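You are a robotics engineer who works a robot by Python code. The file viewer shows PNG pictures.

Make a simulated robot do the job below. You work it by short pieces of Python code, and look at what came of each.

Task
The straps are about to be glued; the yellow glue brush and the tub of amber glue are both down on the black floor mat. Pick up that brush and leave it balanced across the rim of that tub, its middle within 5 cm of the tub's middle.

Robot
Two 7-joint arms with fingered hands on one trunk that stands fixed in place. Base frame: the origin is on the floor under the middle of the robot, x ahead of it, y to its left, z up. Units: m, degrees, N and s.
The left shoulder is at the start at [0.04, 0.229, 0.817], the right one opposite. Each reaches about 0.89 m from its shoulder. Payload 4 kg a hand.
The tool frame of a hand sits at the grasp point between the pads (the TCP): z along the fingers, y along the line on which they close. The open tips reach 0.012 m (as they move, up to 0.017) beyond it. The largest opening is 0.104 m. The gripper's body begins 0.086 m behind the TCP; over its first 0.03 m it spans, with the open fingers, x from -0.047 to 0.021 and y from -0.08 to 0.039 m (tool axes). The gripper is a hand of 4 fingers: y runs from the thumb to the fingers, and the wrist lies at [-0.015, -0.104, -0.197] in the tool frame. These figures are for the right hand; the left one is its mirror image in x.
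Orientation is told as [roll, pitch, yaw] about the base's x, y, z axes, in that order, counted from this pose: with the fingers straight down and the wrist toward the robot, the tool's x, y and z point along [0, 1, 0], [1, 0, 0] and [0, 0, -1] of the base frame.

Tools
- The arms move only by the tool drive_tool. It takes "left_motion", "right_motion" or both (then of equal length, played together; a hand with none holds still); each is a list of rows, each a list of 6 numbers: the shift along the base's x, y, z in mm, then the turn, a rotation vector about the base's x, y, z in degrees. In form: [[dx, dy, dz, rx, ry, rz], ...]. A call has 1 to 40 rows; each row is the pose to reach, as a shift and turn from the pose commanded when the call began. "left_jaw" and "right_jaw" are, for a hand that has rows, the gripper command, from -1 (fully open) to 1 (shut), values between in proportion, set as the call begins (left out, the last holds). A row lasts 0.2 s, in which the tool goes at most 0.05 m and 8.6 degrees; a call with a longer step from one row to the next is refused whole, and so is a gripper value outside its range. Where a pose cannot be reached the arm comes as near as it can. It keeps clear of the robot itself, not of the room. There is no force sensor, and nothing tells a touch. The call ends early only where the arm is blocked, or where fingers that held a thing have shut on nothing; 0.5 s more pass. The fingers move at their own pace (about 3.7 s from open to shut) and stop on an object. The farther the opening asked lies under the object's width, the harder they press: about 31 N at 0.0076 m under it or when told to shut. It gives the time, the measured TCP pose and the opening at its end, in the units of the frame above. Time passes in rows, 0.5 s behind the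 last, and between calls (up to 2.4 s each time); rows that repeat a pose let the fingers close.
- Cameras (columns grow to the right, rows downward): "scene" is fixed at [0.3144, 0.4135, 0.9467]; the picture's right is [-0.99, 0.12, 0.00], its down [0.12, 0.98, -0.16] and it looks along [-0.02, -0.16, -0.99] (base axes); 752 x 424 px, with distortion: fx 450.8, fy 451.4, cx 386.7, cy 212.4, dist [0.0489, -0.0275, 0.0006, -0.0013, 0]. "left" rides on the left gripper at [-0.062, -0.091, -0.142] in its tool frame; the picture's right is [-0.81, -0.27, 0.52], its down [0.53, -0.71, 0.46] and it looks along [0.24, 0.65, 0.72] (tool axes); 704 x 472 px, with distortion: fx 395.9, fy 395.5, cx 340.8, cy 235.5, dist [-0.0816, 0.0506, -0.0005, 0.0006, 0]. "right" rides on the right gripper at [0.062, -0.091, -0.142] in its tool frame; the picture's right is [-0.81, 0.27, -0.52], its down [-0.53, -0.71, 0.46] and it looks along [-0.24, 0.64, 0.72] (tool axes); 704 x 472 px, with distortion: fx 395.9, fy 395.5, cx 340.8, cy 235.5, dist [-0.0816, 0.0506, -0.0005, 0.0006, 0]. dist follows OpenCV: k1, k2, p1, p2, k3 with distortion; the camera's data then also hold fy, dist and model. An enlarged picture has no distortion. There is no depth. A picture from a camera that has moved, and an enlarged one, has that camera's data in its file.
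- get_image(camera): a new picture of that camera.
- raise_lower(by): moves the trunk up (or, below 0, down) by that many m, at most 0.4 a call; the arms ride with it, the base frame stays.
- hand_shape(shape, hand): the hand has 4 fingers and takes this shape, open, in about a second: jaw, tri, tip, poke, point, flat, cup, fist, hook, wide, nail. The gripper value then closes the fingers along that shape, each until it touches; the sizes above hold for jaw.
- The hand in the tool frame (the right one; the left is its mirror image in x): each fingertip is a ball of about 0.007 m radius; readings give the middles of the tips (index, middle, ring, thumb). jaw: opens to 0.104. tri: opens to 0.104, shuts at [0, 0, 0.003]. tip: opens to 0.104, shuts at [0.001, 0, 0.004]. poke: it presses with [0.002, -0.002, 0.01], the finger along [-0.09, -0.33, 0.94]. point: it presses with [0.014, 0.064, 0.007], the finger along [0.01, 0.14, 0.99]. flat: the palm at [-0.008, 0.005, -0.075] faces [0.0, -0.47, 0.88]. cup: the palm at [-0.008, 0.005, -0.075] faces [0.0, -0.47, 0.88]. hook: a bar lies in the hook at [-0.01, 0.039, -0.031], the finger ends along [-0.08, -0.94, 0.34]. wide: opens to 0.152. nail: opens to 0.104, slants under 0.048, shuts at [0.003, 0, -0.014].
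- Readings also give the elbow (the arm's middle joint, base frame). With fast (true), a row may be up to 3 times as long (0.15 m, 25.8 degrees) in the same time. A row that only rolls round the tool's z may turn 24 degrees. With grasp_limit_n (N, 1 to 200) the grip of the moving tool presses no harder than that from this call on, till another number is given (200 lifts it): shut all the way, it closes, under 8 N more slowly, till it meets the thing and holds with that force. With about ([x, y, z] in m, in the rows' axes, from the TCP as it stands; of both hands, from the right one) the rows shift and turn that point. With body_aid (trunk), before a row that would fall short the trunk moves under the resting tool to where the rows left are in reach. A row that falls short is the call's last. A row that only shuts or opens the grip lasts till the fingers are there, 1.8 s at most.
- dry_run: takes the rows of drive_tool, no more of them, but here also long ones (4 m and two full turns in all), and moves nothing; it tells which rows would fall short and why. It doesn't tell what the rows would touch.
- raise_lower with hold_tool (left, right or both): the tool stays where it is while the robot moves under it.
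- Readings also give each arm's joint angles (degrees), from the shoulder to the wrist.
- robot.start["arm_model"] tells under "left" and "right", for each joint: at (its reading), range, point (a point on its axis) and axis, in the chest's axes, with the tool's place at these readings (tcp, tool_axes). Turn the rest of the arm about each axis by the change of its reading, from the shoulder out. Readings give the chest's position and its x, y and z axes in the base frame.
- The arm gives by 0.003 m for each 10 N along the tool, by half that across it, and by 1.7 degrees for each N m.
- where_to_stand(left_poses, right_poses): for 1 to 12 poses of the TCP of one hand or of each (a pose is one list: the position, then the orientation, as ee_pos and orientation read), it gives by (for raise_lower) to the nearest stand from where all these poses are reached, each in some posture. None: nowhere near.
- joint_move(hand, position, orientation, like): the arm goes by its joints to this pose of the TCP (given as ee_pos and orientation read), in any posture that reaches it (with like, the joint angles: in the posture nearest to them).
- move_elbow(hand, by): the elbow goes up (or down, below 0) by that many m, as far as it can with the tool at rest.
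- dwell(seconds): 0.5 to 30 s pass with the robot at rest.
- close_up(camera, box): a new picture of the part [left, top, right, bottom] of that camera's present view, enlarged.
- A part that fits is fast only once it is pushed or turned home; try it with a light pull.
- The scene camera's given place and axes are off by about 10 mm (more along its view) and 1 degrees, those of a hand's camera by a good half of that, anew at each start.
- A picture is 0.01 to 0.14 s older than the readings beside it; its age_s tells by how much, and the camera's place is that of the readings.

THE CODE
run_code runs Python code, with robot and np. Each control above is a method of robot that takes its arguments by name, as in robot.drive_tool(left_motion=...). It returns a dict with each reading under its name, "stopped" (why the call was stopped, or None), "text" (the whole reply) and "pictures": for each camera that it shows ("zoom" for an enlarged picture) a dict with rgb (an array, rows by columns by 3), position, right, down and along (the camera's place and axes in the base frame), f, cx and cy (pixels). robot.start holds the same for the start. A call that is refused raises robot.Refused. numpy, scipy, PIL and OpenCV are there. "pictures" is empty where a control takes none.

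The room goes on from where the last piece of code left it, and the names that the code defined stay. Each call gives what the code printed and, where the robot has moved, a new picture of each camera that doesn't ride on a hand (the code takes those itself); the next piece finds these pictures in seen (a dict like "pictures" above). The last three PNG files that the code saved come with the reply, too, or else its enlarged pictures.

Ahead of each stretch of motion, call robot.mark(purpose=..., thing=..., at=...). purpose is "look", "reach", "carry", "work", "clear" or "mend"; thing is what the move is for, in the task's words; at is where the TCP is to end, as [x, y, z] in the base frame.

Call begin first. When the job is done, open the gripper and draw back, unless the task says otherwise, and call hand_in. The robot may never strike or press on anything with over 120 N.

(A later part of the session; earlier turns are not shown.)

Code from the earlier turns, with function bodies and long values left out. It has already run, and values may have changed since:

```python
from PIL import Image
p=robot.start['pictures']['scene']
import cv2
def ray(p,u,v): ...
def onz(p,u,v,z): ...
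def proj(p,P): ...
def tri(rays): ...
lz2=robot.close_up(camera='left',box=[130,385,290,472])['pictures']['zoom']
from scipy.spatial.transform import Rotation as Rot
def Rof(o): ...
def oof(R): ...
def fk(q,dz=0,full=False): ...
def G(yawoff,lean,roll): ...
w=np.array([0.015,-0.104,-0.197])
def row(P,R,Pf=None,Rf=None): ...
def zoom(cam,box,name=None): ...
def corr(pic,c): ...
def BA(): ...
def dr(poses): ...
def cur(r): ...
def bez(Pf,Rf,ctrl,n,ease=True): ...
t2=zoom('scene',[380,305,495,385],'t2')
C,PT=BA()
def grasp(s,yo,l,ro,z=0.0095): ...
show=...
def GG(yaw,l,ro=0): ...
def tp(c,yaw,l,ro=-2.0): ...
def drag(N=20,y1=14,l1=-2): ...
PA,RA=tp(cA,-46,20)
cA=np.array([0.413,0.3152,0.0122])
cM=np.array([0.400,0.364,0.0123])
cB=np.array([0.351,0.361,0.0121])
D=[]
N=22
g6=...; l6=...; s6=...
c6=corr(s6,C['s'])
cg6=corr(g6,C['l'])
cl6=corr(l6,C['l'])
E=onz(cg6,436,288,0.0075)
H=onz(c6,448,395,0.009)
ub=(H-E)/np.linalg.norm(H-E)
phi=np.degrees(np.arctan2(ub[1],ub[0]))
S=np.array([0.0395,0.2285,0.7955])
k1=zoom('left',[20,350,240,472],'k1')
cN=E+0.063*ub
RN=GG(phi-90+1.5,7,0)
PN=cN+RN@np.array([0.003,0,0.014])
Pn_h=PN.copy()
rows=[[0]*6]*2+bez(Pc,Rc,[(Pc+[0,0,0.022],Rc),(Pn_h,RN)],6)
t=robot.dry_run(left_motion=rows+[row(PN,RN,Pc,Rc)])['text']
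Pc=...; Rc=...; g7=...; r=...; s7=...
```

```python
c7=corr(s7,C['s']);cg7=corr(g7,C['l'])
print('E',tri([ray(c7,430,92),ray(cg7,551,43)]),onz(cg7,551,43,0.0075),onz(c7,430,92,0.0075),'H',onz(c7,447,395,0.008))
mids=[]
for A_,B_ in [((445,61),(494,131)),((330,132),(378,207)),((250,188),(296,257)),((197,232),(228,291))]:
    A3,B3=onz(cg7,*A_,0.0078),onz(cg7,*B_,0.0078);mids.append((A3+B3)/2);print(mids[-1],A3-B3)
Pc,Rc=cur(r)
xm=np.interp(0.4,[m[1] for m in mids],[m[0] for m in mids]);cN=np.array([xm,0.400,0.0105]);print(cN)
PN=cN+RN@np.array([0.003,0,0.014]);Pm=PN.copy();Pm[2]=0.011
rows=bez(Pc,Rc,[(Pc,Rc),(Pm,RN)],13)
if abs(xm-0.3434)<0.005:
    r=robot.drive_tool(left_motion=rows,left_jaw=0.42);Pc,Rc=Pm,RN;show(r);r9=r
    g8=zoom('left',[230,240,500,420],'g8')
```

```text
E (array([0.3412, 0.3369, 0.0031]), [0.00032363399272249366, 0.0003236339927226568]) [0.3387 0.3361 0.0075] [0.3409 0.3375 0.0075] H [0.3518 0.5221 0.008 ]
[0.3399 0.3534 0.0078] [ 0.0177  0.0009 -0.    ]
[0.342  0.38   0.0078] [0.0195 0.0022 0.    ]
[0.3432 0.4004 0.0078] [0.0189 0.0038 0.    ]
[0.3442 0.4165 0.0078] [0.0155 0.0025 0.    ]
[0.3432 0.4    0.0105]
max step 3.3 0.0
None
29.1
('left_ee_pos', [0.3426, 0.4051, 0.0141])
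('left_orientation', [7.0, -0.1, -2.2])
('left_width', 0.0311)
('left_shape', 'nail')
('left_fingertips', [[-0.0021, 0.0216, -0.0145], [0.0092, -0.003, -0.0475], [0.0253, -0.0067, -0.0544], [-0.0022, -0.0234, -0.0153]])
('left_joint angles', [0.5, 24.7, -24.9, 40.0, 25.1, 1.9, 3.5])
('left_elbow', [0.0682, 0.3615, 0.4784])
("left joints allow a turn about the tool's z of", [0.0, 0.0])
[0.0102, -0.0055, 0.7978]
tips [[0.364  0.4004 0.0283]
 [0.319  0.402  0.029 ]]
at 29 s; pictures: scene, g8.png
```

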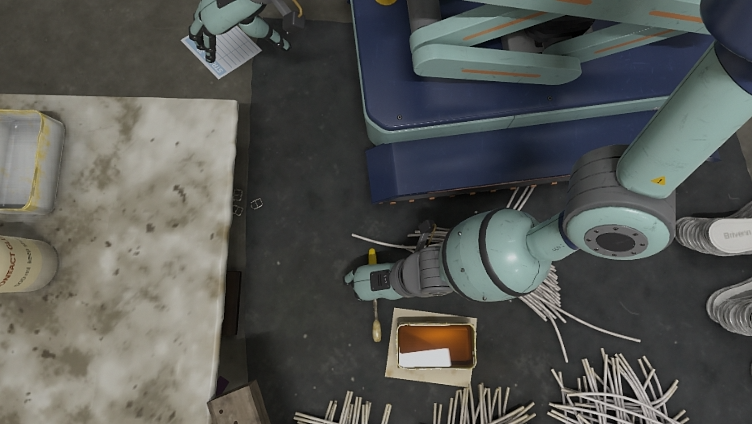

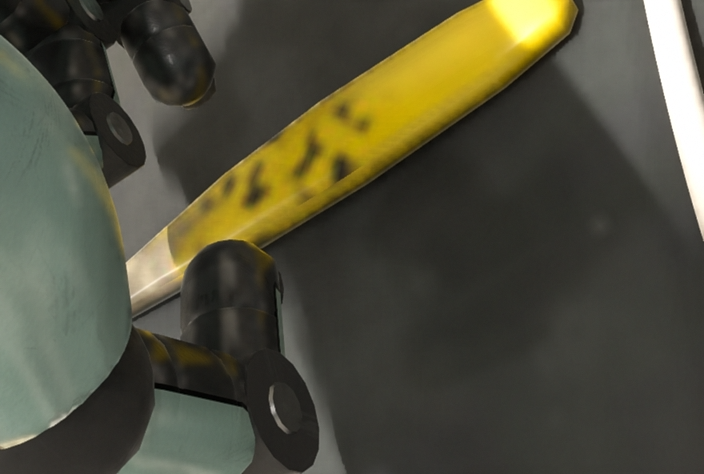

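```python
tg=np.array([2.2,-1.0,-18.8,0,0,0])
rows=[[float(x) for x in tg*f] for f in (0.15,0.45,0.75,0.93,1)]
t=robot.dry_run(left_motion=rows)['text'];print(t)
if t.startswith('every'):
    r=robot.drive_tool(left_motion=rows);show(r);r10=r
    g9=zoom('left',[230,220,440,360],'g9')
```

```text
every row is in reach
left fingertips at the last pose, as now bent (base frame): [[0.367, 0.399, 0.008], [0.342, 0.407, 0.042], [0.339, 0.422, 0.052], [0.322, 0.401, 0.009]]
None
30.4
('left_ee_pos', [0.3458, 0.405, -0.0038])
('left_orientation', [7.0, -0.2, -2.2])
('left_width', 0.0312)
('left_shape', 'nail')
('left_fingertips', [[-0.0015, 0.0224, -0.015], [0.0092, -0.003, -0.0475], [0.0253, -0.0067, -0.0544], [-0.0022, -0.0234, -0.0153]])
('left_joint angles', [8.8, 22.3, -37.3, 23.9, 26.5, 10.8, 10.9])
('left_elbow', [0.1133, 0.341, 0.478])
("left joints allow a turn about the tool's z of", [0.0, 0.0])
[0.0101, -0.0057, 0.7979]
tips [[0.368  0.4008 0.011 ]
 [0.3222 0.4019 0.011 ]]
at 30 s; pictures: scene, g9.png
```

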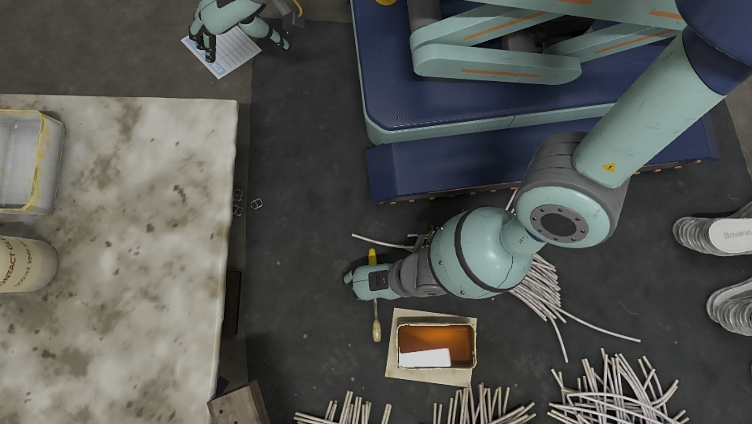

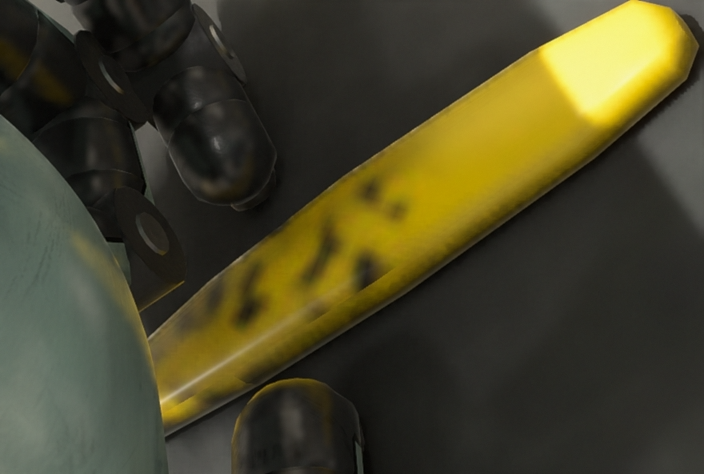

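```python
r=robot.drive_tool(left_motion=[[-0.5,0,-0.8,0,0,0]]*3,left_jaw=1,grasp_limit_n=5);show(r);r11=r
g10=zoom('left',[230,220,440,360],'g10');s10=zoom('scene',[300,230,450,350],'s10')
```

```text
None
32.7
('left_ee_pos', [0.3492, 0.4054, -0.0046])
('left_orientation', [6.9, -0.5, -2.2])
('left_width', 0.015)
('left_shape', 'nail')
('left_fingertips', [[-0.0032, 0.0139, -0.0138], [0.0092, -0.0025, -0.0562], [0.0248, -0.0073, -0.0633], [-0.0035, -0.0147, -0.0162]])
('left_joint angles', [10.1, 21.9, -39.1, 21.6, 26.3, 12.2, 12.6])
('left_elbow', [0.1219, 0.3422, 0.4766])
("left joints allow a turn about the tool's z of", [0.0, 0.0])
[0.0099, -0.0058, 0.7979]
tips [[0.3628 0.4    0.0088]
 [0.3342 0.4006 0.0109]]
at 33 s; pictures: scene, g10.png, s10.png
```

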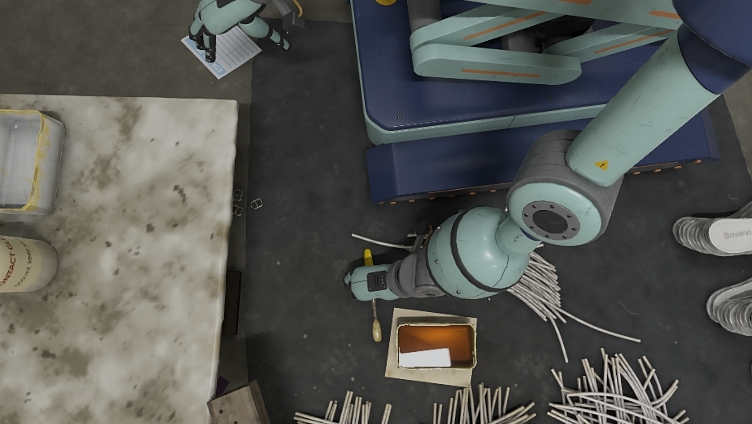

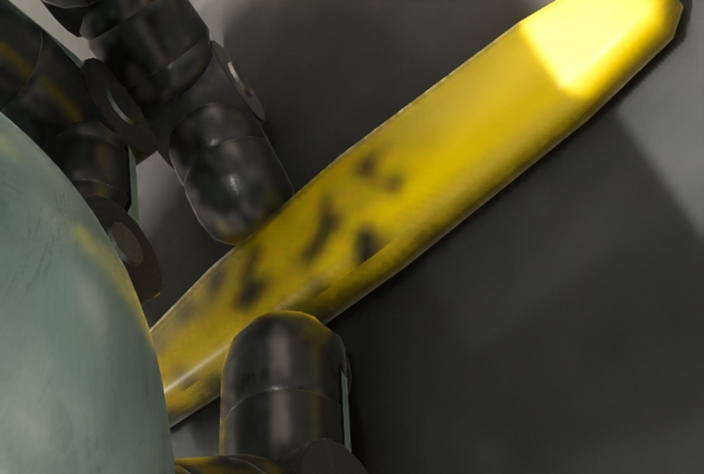

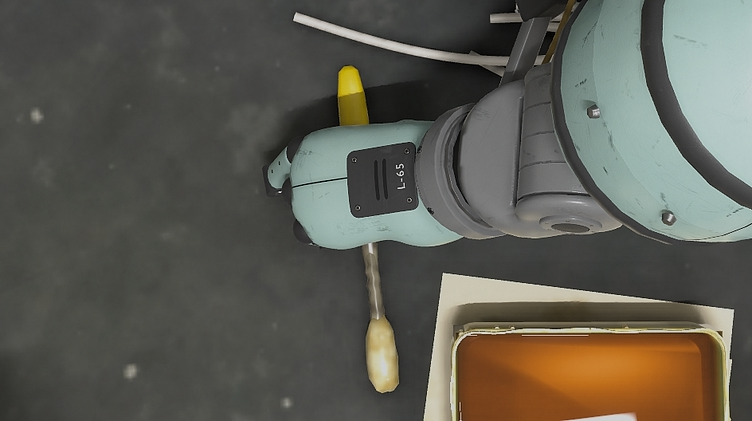

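```python
robot.mark(purpose='carry',thing='yellow glue brush',at=[0.237,0.52,0.052])
rows=[[0,0,z,0,0,0] for z in (2,6,12,19,27,35,41,44)]
r=robot.drive_tool(left_motion=rows);show(r);r12=r
g11=zoom('left',[230,220,440,360],'g11');s11=zoom('scene',[300,230,450,350],'s11')
l11=robot.get_image(camera='left')['pictures']['left'];Image.fromarray(l11['rgb']).save('l11.png')
```

```text
None
34.8
('left_ee_pos', [0.345, 0.4042, 0.0372])
('left_orientation', [7.0, 0.0, -2.2])
('left_width', 0.0136)
('left_shape', 'nail')
('left_fingertips', [[-0.0032, 0.0139, -0.0138], [0.0083, -0.0032, -0.0541], [0.0253, -0.0059, -0.0623], [-0.0015, -0.0143, -0.0158]])
('left_joint angles', [-5.4, 25.3, -16.6, 52.2, 23.0, -5.8, 0.7])
('left_elbow', [0.0378, 0.3699, 0.4781])
("left joints allow a turn about the tool's z of", [0.0, -20.0])
[0.0103, -0.0056, 0.7978]
tips [[0.3587 0.3988 0.0505]
 [0.3306 0.4013 0.0527]]
at 36 s; pictures: scene, g11.png, s11.png, l11.png
```

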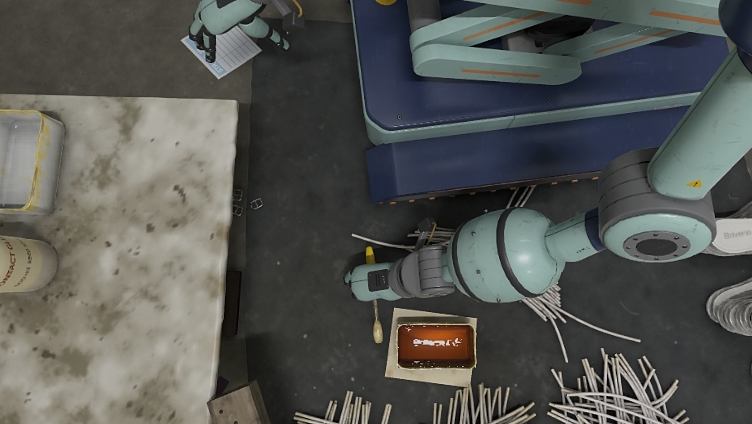

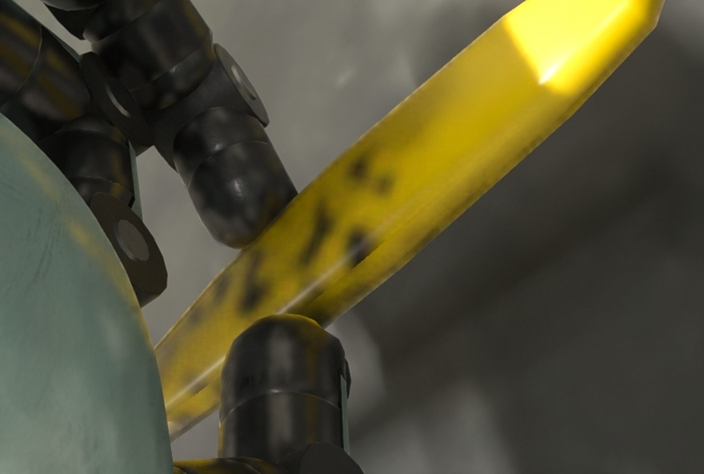

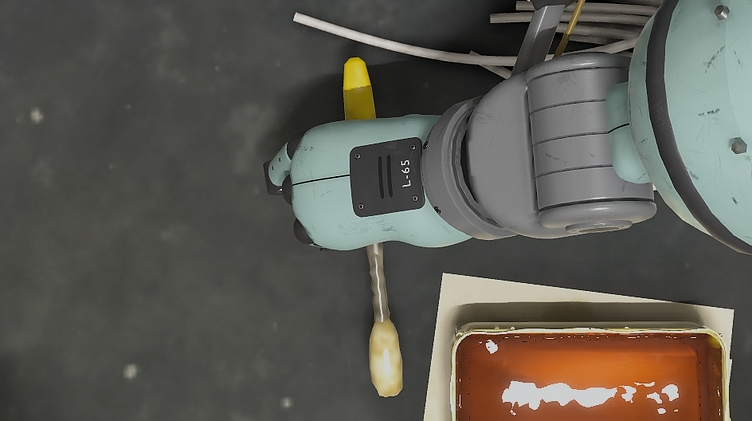

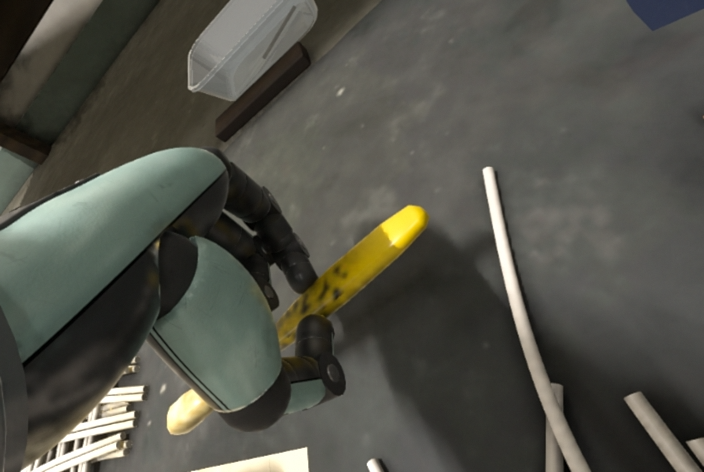

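```python
c11=corr(s11,C['s']);cl11=corr(l11,C['l'])
E,e1=tri([ray(c11,355,58),ray(cl11,422,210)]);H,e2=tri([ray(c11,389,396),ray(cl11,171,432)])
print(E,e1,H,e2,np.linalg.norm(H-E));ub=(H-E)/np.linalg.norm(H-E);print('phi',np.degrees(np.arctan2(ub[1],ub[0])),'pitch',np.degrees(np.arcsin(ub[2])))
t3=zoom('scene',[380,305,495,385],'t3');t4=zoom('scene',[388,308,448,345],'t4');k2=zoom('left',[140,370,320,472],'k2')
cz=corr(lz2,C['l']);ck=corr(k1,C['l']);ct=corr(t2,C['s'])
print('corner',tri([ray(cz,358,174),ray(ct,163,94)]))
print('drip1',tri([ray(cz,358,285),ray(ct,228,97)]),'drip2',tri([ray(cz,358,330),ray(ct,251,97)]))
print('bottom corner',tri([ray(cz,498,195),ray(ck,362,432)]))
```

```text
[0.3443 0.3368 0.0542] [0.00017017213287557088, 0.0001701721328756733] [0.3455 0.5213 0.0403] [0.0020396891639519583, 0.0020396891639518815] 0.18496330713100143
phi 89.61100983181021 pitch -4.30660816938365
corner (array([0.3073, 0.4865, 0.0534]), [0.0005609739125767278, 0.0005609739125768096])
drip1 (array([0.2851, 0.49  , 0.0523]), [0.00034615984703551976, 0.00034615984703541454]) drip2 (array([0.2769, 0.491 , 0.0519]), [0.00028221559983152326, 0.00028221559983143327])
bottom corner (array([0.3087, 0.4904, 0.0056]), [0.0007533227353257981, 0.0007533227353258617])
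at 39 s; pictures: t3.png, t4.png, k2.png
```

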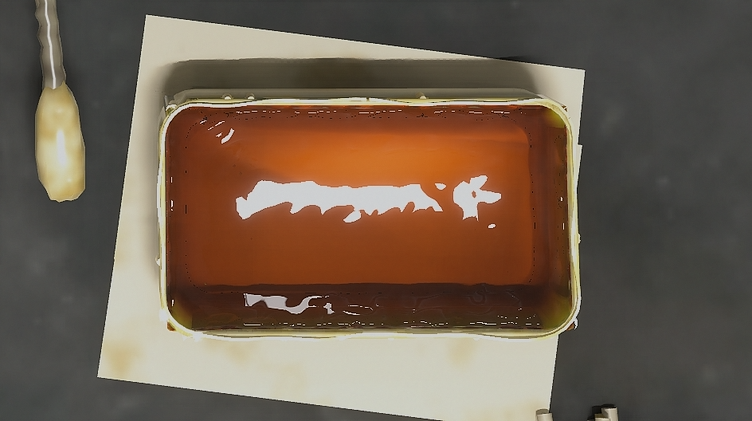

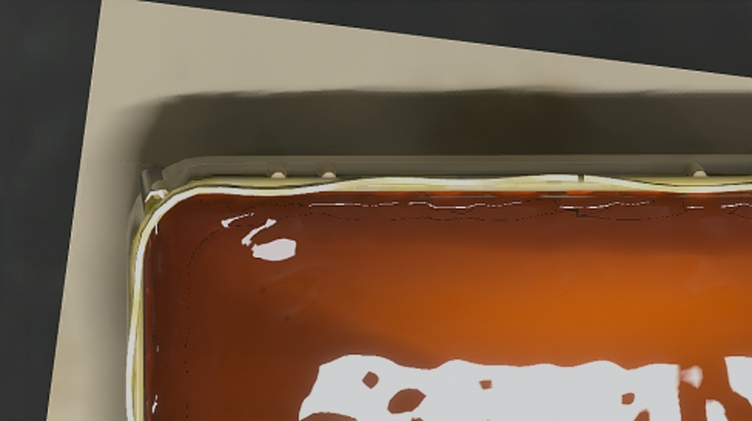

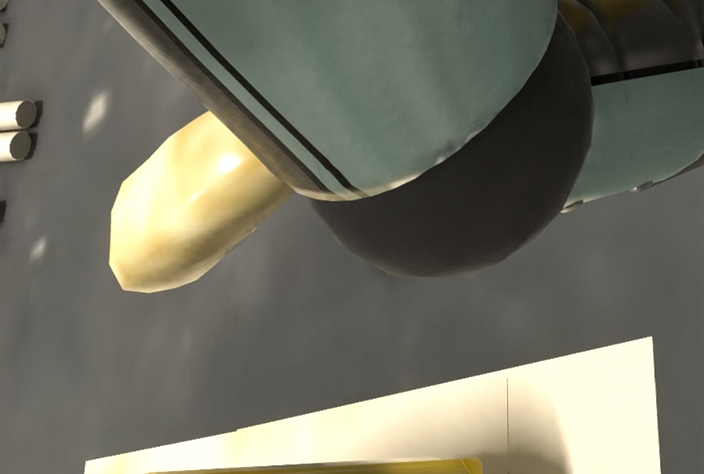

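```python
Pm_,Rm_=cur(r)
cs=[onz(ct,uu,vv,0.055) for uu,vv in [(162,102),(577,102),(577,335),(162,335)]]
TC=np.mean(cs,0);ax=(cs[2]+cs[3]-cs[0]-cs[1])/2;print(TC,np.linalg.norm(ax));ax/=np.linalg.norm(ax);phT=np.degrees(np.arctan2(ax[1],ax[0]))
gp=E+0.063*ub;gt=Rm_.T@(gp-Pm_)
RT=GG(-2.2+(phT-89.6),10,0)
gT=TC-0.023*ax;gT[2]=0.080
PT_=gT-RT@gt;print(phT,PT_,oof(RT))
Pc=Pm_+[0,0,0.0016];Rc=Rm_
rows=bez(Pc,Rc,[(Pc+[0.003,0.015,0.065],Rc),(PT_+[0.01,-0.01,0.04],RT),(PT_,RT)],16)
for x in rows[:10]:
    print(Pc+np.array(x[:3])/1000+Rot.from_rotvec(x[3:],degrees=True).apply(H-Pm_),end=' ')
t=robot.dry_run(left_motion=rows)['text'];print(t)
l12=robot.get_image(camera='left')['pictures']['left']
dif=np.abs(cv2.GaussianBlur(l12['rgb'],(5,5),0).astype(float)-cv2.GaussianBlur(l11['rgb'],(5,5),0))[380:450,150:230].max(2);print('changed px at head',(dif>50).sum())
if t.startswith('every') and (dif>50).sum()<250:
    robot.mark(purpose='carry',thing='yellow glue brush',at=[float(x) for x in PT_-[0,0,0.02]])
    r=robot.drive_tool(left_motion=rows);show(r);r13=r;Pc,Rc=PT_,RT
    g13=zoom('left',[150,170,520,472],'g13');s13=zoom('scene',[370,285,510,410],'s13')
    l13=robot.get_image(camera='left')['pictures']['left'];Image.fromarray(l13['rgb']).save('l13.png')
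else: Image.fromarray(l12['rgb']).save('l12.png')
```

```text
[0.2406 0.5371 0.055 ] 0.07969446082926994
82.14348572325046 [0.2385 0.5194 0.068 ] [10.      0.     -9.6565]
max step 20.4 1.1
[0.3456 0.5218 0.0441] [0.3454 0.5236 0.05  ] [0.3442 0.5272 0.0585] [0.3412 0.5332 0.0684] [0.3355 0.5419 0.0784] [0.3273 0.5531 0.0873] [0.3167 0.5662 0.0944] [0.3047 0.5803 0.0989] [0.2924 0.5943 0.1008] [0.2809 0.607  0.0999] every row is in reach
left fingertips at the last pose, as now bent (base frame): [[0.251, 0.511, 0.08], [0.235, 0.519, 0.122], [0.235, 0.533, 0.132], [0.223, 0.517, 0.081]]
changed px at head 0
None
44.8
('left_ee_pos', [0.2386, 0.5184, 0.0674])
('left_orientation', [9.9, 0.4, -9.6])
('left_width', 0.0136)
('left_shape', 'nail')
('left_fingertips', [[-0.0032, 0.0139, -0.0138], [0.0083, -0.0032, -0.0541], [0.0253, -0.0059, -0.0623], [-0.0015, -0.0143, -0.0158]])
('left_joint angles', [-14.7, 45.9, -34.4, 54.6, 36.4, 11.2, 5.6])
('left_elbow', [0.0001, 0.4654, 0.5466])
("left joints allow a turn about the tool's z of", [80.0, -50.0])
[0.0102, -0.0055, 0.7976]
tips [[0.2515 0.5106 0.0803]
 [0.2239 0.5166 0.0828]]
at 46 s; pictures: scene, g13.png, s13.png, l13.png
```

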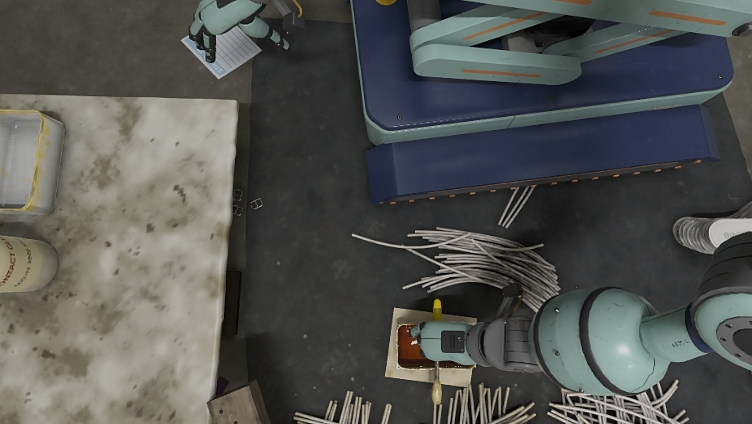

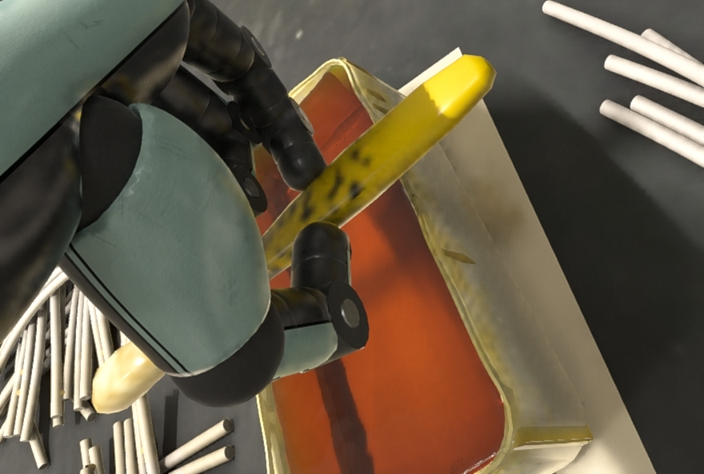

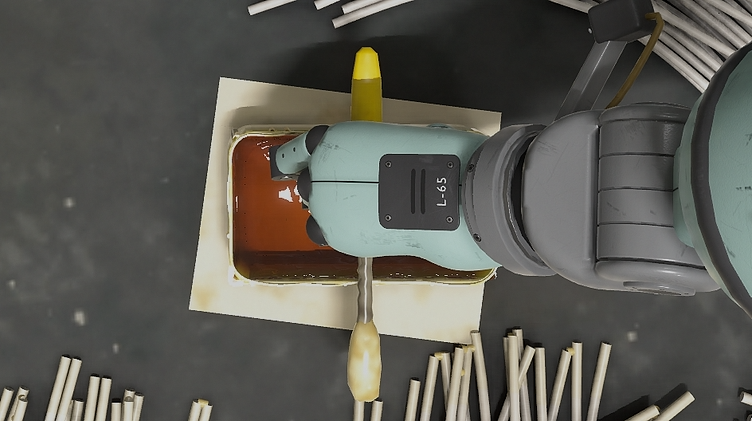

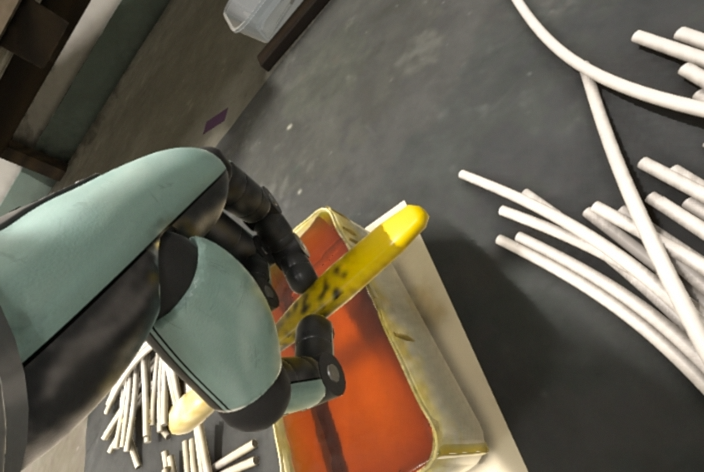

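```python
cg=corr(g13,C['l']);c13=corr(s13,C['s']);cl=corr(l13,C['l'])
print('drip3',tri([ray(cg,444,252),ray(ct,423,96)]),'corner1',tri([ray(cg,343,57),ray(ct,163,94)]),'corner2',tri([ray(cg,515,441),ray(ct,568,103)]))
print('paper',tri([ray(cg,459,47),ray(ct,146,15)]))
E,e1=tri([ray(c13,366,47),ray(cl,423,210)]);H,e2=tri([ray(c13,365,401),ray(cl,172,432)]);print(E,e1,H,e2)
im=g13['rgb'].copy()
for z,col in [(0.055,(0,255,255))]:
    for uu,vv in [(x,y) for x in range(200,560,30) for y in (102,335)]+[(x,y) for x in (163,576) for y in range(130,320,30)]:
        q=proj(cg,onz(ct,uu,vv,z))[0];cv2.circle(im,(int(round(q[0])),int(round(q[1]))),1,col,-1)
Image.fromarray(im).resize((1408,948),Image.LANCZOS).save('ov.png')
print('near rim',onz(ct,370,102,0.055),'far rim',onz(ct,370,335,0.055))
g14=zoom('left',[350,290,500,472],'g14')
```

```text
drip3 (array([0.2157, 0.4978, 0.0506]), [0.0005716949135291559, 0.00057169491352925]) corner1 (array([0.3074, 0.4878, 0.0502]), [0.0013318222515002205, 0.0013318222515001376]) corner2 (array([0.1657, 0.5058, 0.0559]), [0.0006702422148357445, 0.0006702422148355798])
paper (array([0.3104, 0.46  , 0.0019]), [0.0008516681066114674, 0.0008516681066115091])
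[0.2295 0.4495 0.0787] [0.0008451029250365063, 0.0008451029250363977] [0.2541 0.6336 0.0733] [0.0007813631041669035, 0.0007813631041669671]
near rim [0.2349 0.4977 0.055 ] far rim [0.2458 0.5766 0.055 ]
at 48 s; pictures: ov.png, g14.png
```

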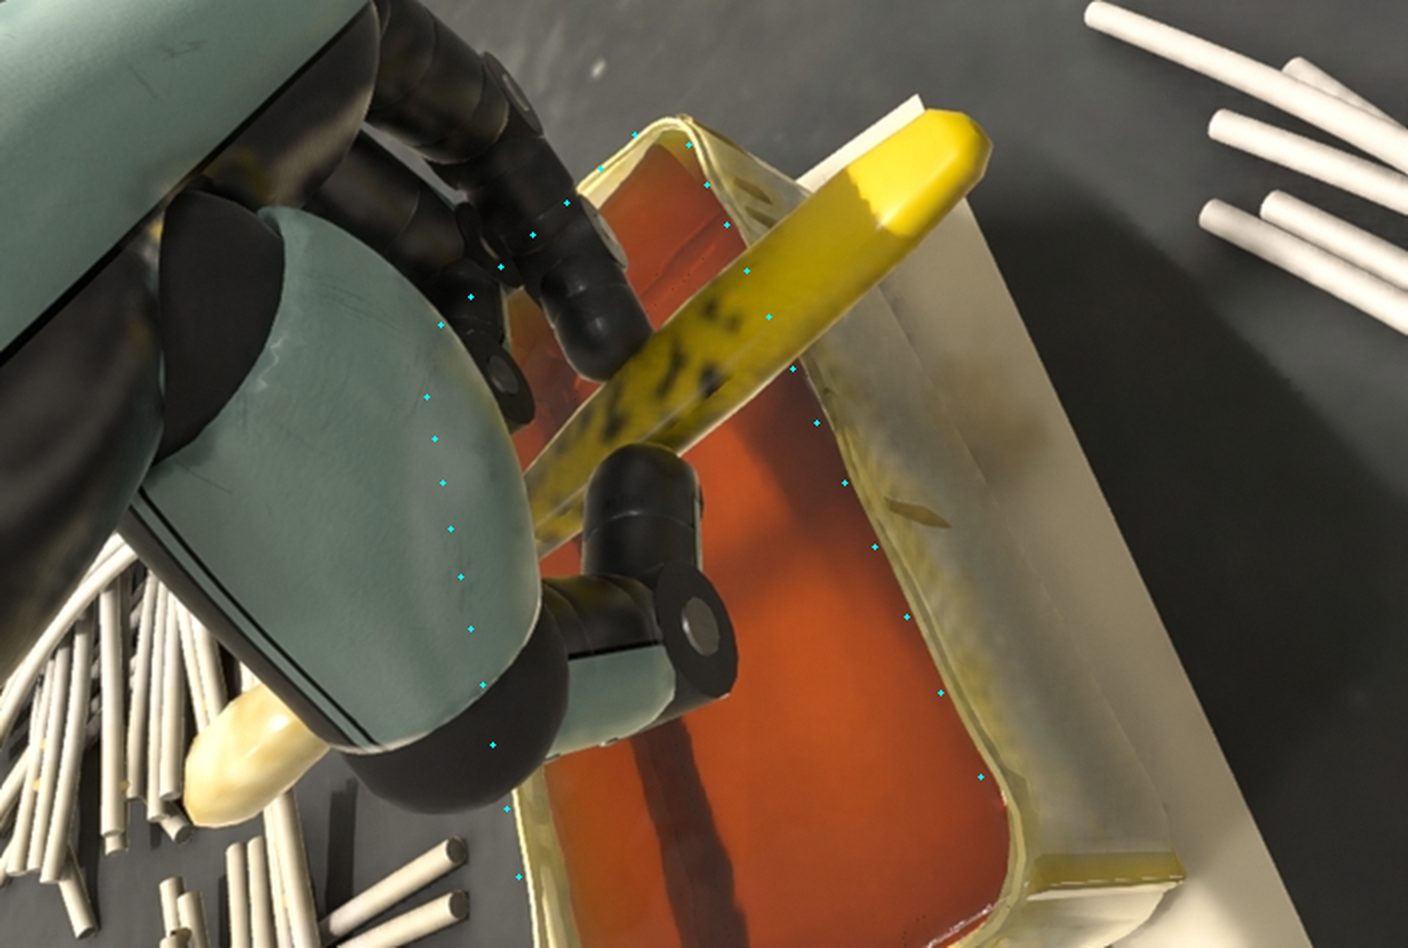

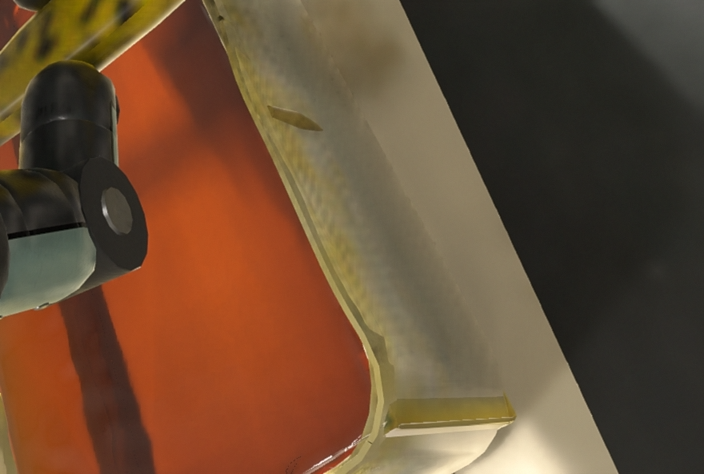

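```python
tg=np.array([0,0.5,-20.0,0,0,0])
rows=[[float(x) for x in tg*f] for f in (0.1,0.32,0.58,0.78,0.91,0.97,1)]
r=robot.drive_tool(left_motion=rows);show(r);r14=r
g15=zoom('left',[150,170,520,472],'g15');s15=zoom('scene',[370,285,510,410],'s15');g16=zoom('left',[230,220,440,360],'g16')
```

```text
None
52.1
('left_ee_pos', [0.2387, 0.5185, 0.0478])
('left_orientation', [10.1, 0.0, -9.6])
('left_width', 0.0136)
('left_shape', 'nail')
('left_fingertips', [[-0.0032, 0.0139, -0.0138], [0.0083, -0.0032, -0.0541], [0.0253, -0.0059, -0.0623], [-0.0015, -0.0143, -0.0158]])
('left_joint angles', [-9.7, 43.2, -40.3, 46.1, 34.8, 15.9, 8.9])
('left_elbow', [0.0181, 0.4504, 0.5333])
("left joints allow a turn about the tool's z of", [50.0, -50.0])
[0.0102, -0.0055, 0.7976]
tips [[0.2515 0.5107 0.0608]
 [0.2239 0.5167 0.0631]]
at 53 s; pictures: scene, g15.png, s15.png, g16.png
```

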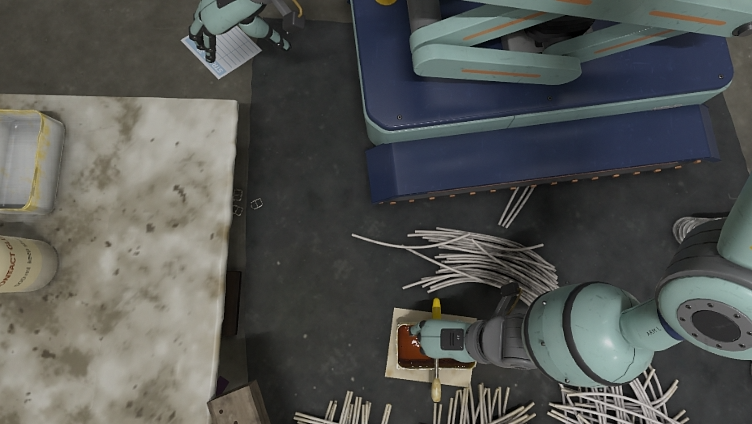

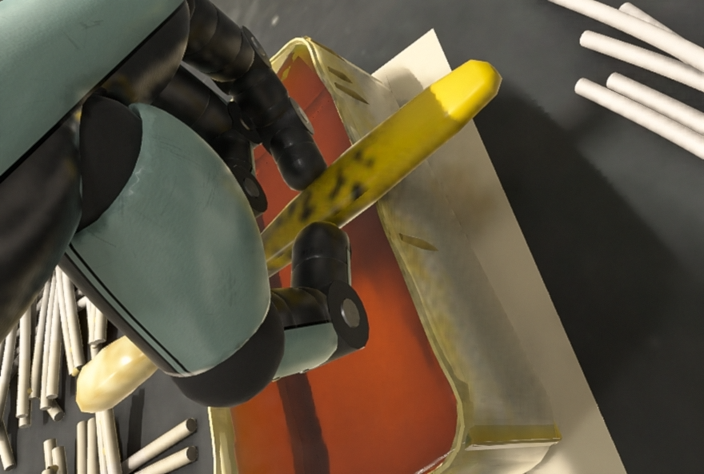

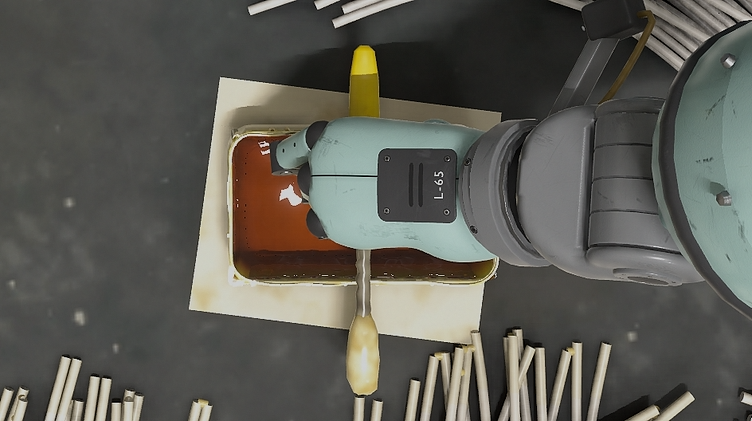

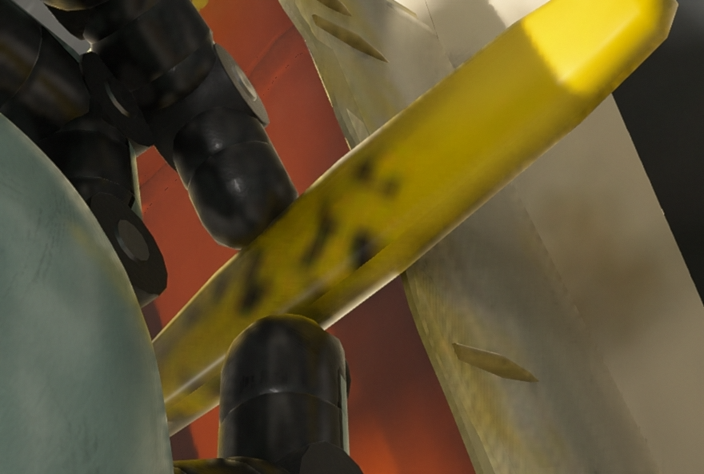

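```python
cg5=corr(g15,C['l']);c15=corr(s15,C['s'])
E0_,_=tri([ray(c13,366,47),ray(cg,486,62)]);H0_,_=tri([ray(c13,365,401),ray(cg,96,410)])
E,e1=tri([ray(c15,364,45),ray(cg5,493,69)]);H,e2=tri([ray(c15,364,394),ray(cg5,80,409)]);print(E0_,H0_);print(E,e1,H,e2)
print('drip3',tri([ray(cg5,399,234),ray(cg,444,252),ray(ct,423,96)]),'corner',tri([ray(cg5,307,37),ray(ct,163,94)]))
print('spot',tri([ray(corr(g16,C['l']),361,247),ray(corr(g16,C['l']),361,247)[0:1]+(np.array([0,0,1.]),)])[0])
# far-rim height from the hand view against the scene's rim line
def rimz(pic,uu,vv,v_s):
    best=None
    for z in np.arange(0.04,0.07,0.0002):
        q=proj(ct,onz(pic,uu,vv,z))[0]
        if best is None or abs(q[1]-v_s)<best[0]:best=(abs(q[1]-v_s),round(z,4),q[0].round())
    return best
print('near',rimz(cg5,410,290,101),rimz(cg5,380,215,101),'far',rimz(cg5,213,440,335))
```

```text
[0.2295 0.4496 0.079 ] [0.2539 0.6336 0.0738]
[0.2284 0.4496 0.0577] [0.00047919946092742435, 0.00047919946092749553] [0.2531 0.633  0.0628] [0.0011937298280845306, 0.0011937298280844878]
drip3 (array([0.2158, 0.4974, 0.0522]), [0.000896272468169323, 0.0010499387984339778, 0.0007029962470981255]) corner (array([0.3074, 0.4881, 0.052 ]), [0.0017498473791754483, 0.001749847379175408])
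spot [0.1292 0.4384 0.1789]
near (np.float64(0.019343428046511235), np.float64(0.055), np.float64(466.0)) (np.float64(0.0039790507108250495), np.float64(0.0544), np.float64(400.0)) far (np.float64(0.2078627498636365), np.float64(0.055), np.float64(473.0))
at 53 s; pictures: none, as the robot has not moved
```

```python
Pc,Rc=cur(r);Pe=np.array([0.245,0.39,0.18]);Re=Rof([0,0,-5])
rows=[[0]*6]*3+bez(Pc,Rc,[(Pc+[0,0,0.05],Rc),(Pc+[0,0,0.12],Rc),(Pe,Re)],12)
t=robot.dry_run(left_motion=rows)['text'];print(t)
if t.startswith('every'):
    robot.mark(purpose='clear',thing='yellow glue brush',at=[float(x) for x in Pe])
    r=robot.drive_tool(left_motion=rows,left_jaw=0.28);show(r)
    s20=zoom('scene',[370,285,510,410],'s20')
    l20=robot.get_image(camera='left')['pictures']['left'];Image.fromarray(l20['rgb']).save('l20.png')
```

```text
max step 27.0 2.2
every row is in reach
left fingertips at the last pose, as now bent (base frame): [[0.258, 0.387, 0.193], [0.242, 0.4, 0.233], [0.241, 0.416, 0.241], [0.229, 0.39, 0.194]]
None
59.3
('left_ee_pos', [0.2439, 0.3917, 0.1783])
('left_orientation', [0.2, 0.1, -4.9])
('left_width', 0.0366)
('left_shape', 'nail')
('left_fingertips', [[-0.0013, 0.025, -0.0136], [0.0092, -0.0031, -0.0479], [0.0254, -0.0067, -0.0559], [-0.0006, -0.0269, -0.0151]])
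('left_joint angles', [-40.0, 35.6, 0.2, 99.7, 29.5, -20.5, 3.5])
('left_elbow', [-0.1145, 0.4268, 0.5622])
("left joints allow a turn about the tool's z of", [20.0, -30.0])
[0.0101, -0.0055, 0.7976]
tips [[0.2687 0.3882 0.1919]
 [0.2171 0.3933 0.1934]]
at 59 s; pictures: scene, s20.png, l20.png
```

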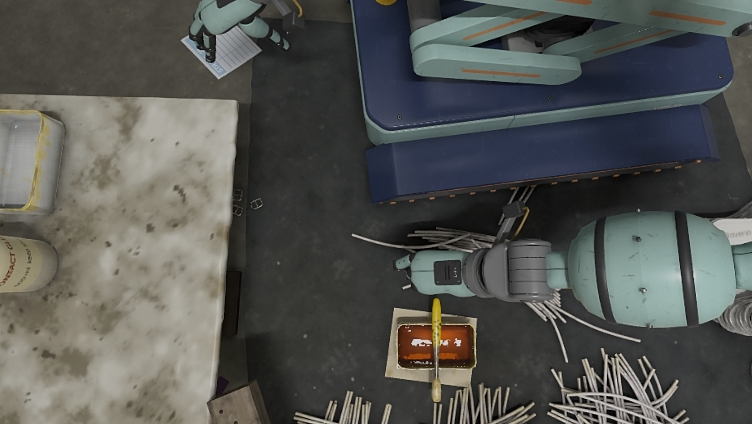

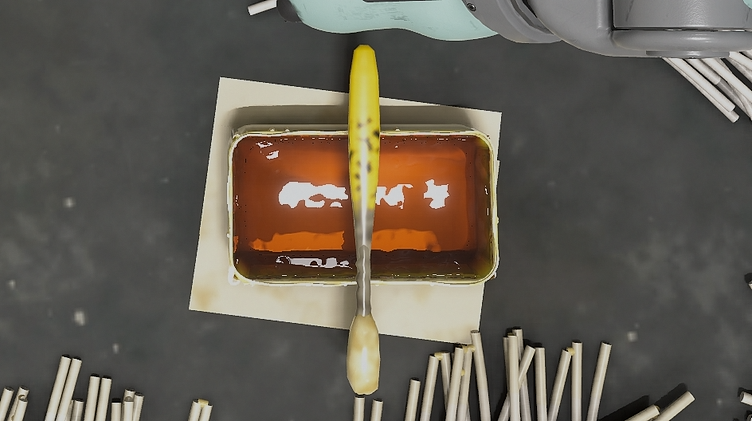

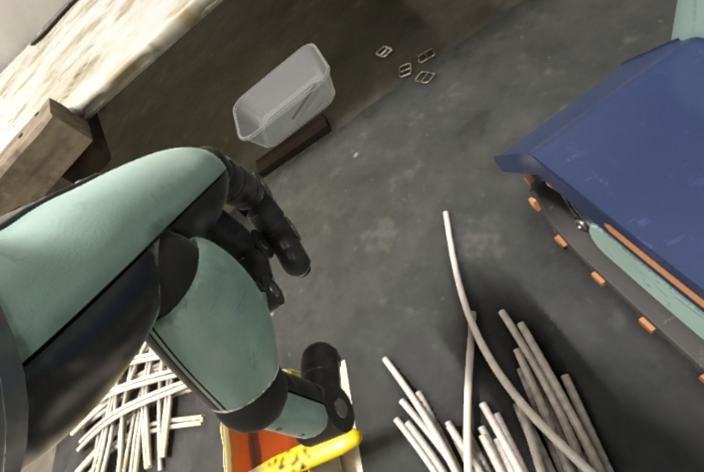

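```python
s21=zoom('scene',[370,285,510,410],'s21');c21=corr(s21,C['s'])
mid=(onz(c21,364,45,0.059)+onz(c21,364,394,0.06))/2;print(mid,TC,'offset',np.linalg.norm((mid-TC)[:2]))
def yc(z):
    h=cv2.cvtColor(z['rgb'],cv2.COLOR_RGB2HSV)[35:120,330:400];m=(h[...,0]>20)&(h[...,0]<35)&(h[...,1]>150);return np.argwhere(m).mean(0)
print('handle centroid then/now',yc(s20),yc(s21))
pf=robot.get_image(camera='scene')['pictures']['scene']
Image.fromarray(np.clip(np.abs(pf['rgb'].astype(int)-p['rgb'])*3,0,255).astype('uint8')).save('diff.png')
```

```text
[0.2412 0.5414 0.0595] [0.2406 0.5371 0.055 ] offset 0.004366417854746869
handle centroid then/now [46.3527 33.6667] [46.3214 33.6516]
at 59 s; pictures: s21.png, diff.png
```

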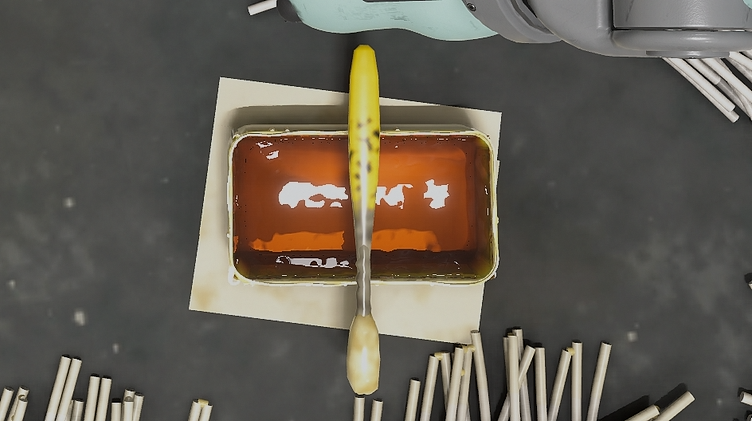

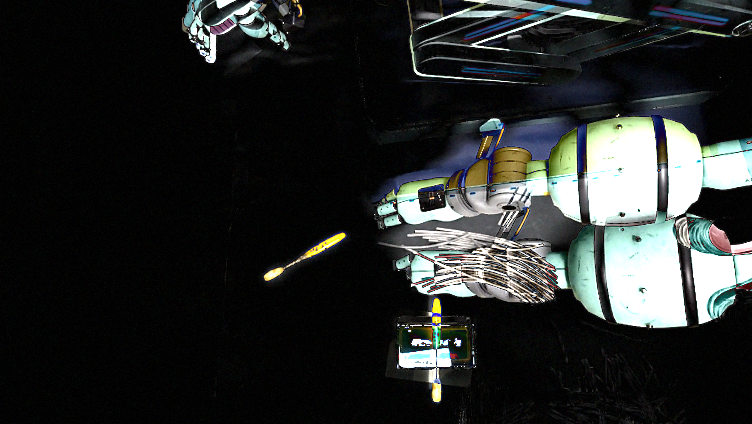

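Request:
hand_in()

```text
Handed in.
```

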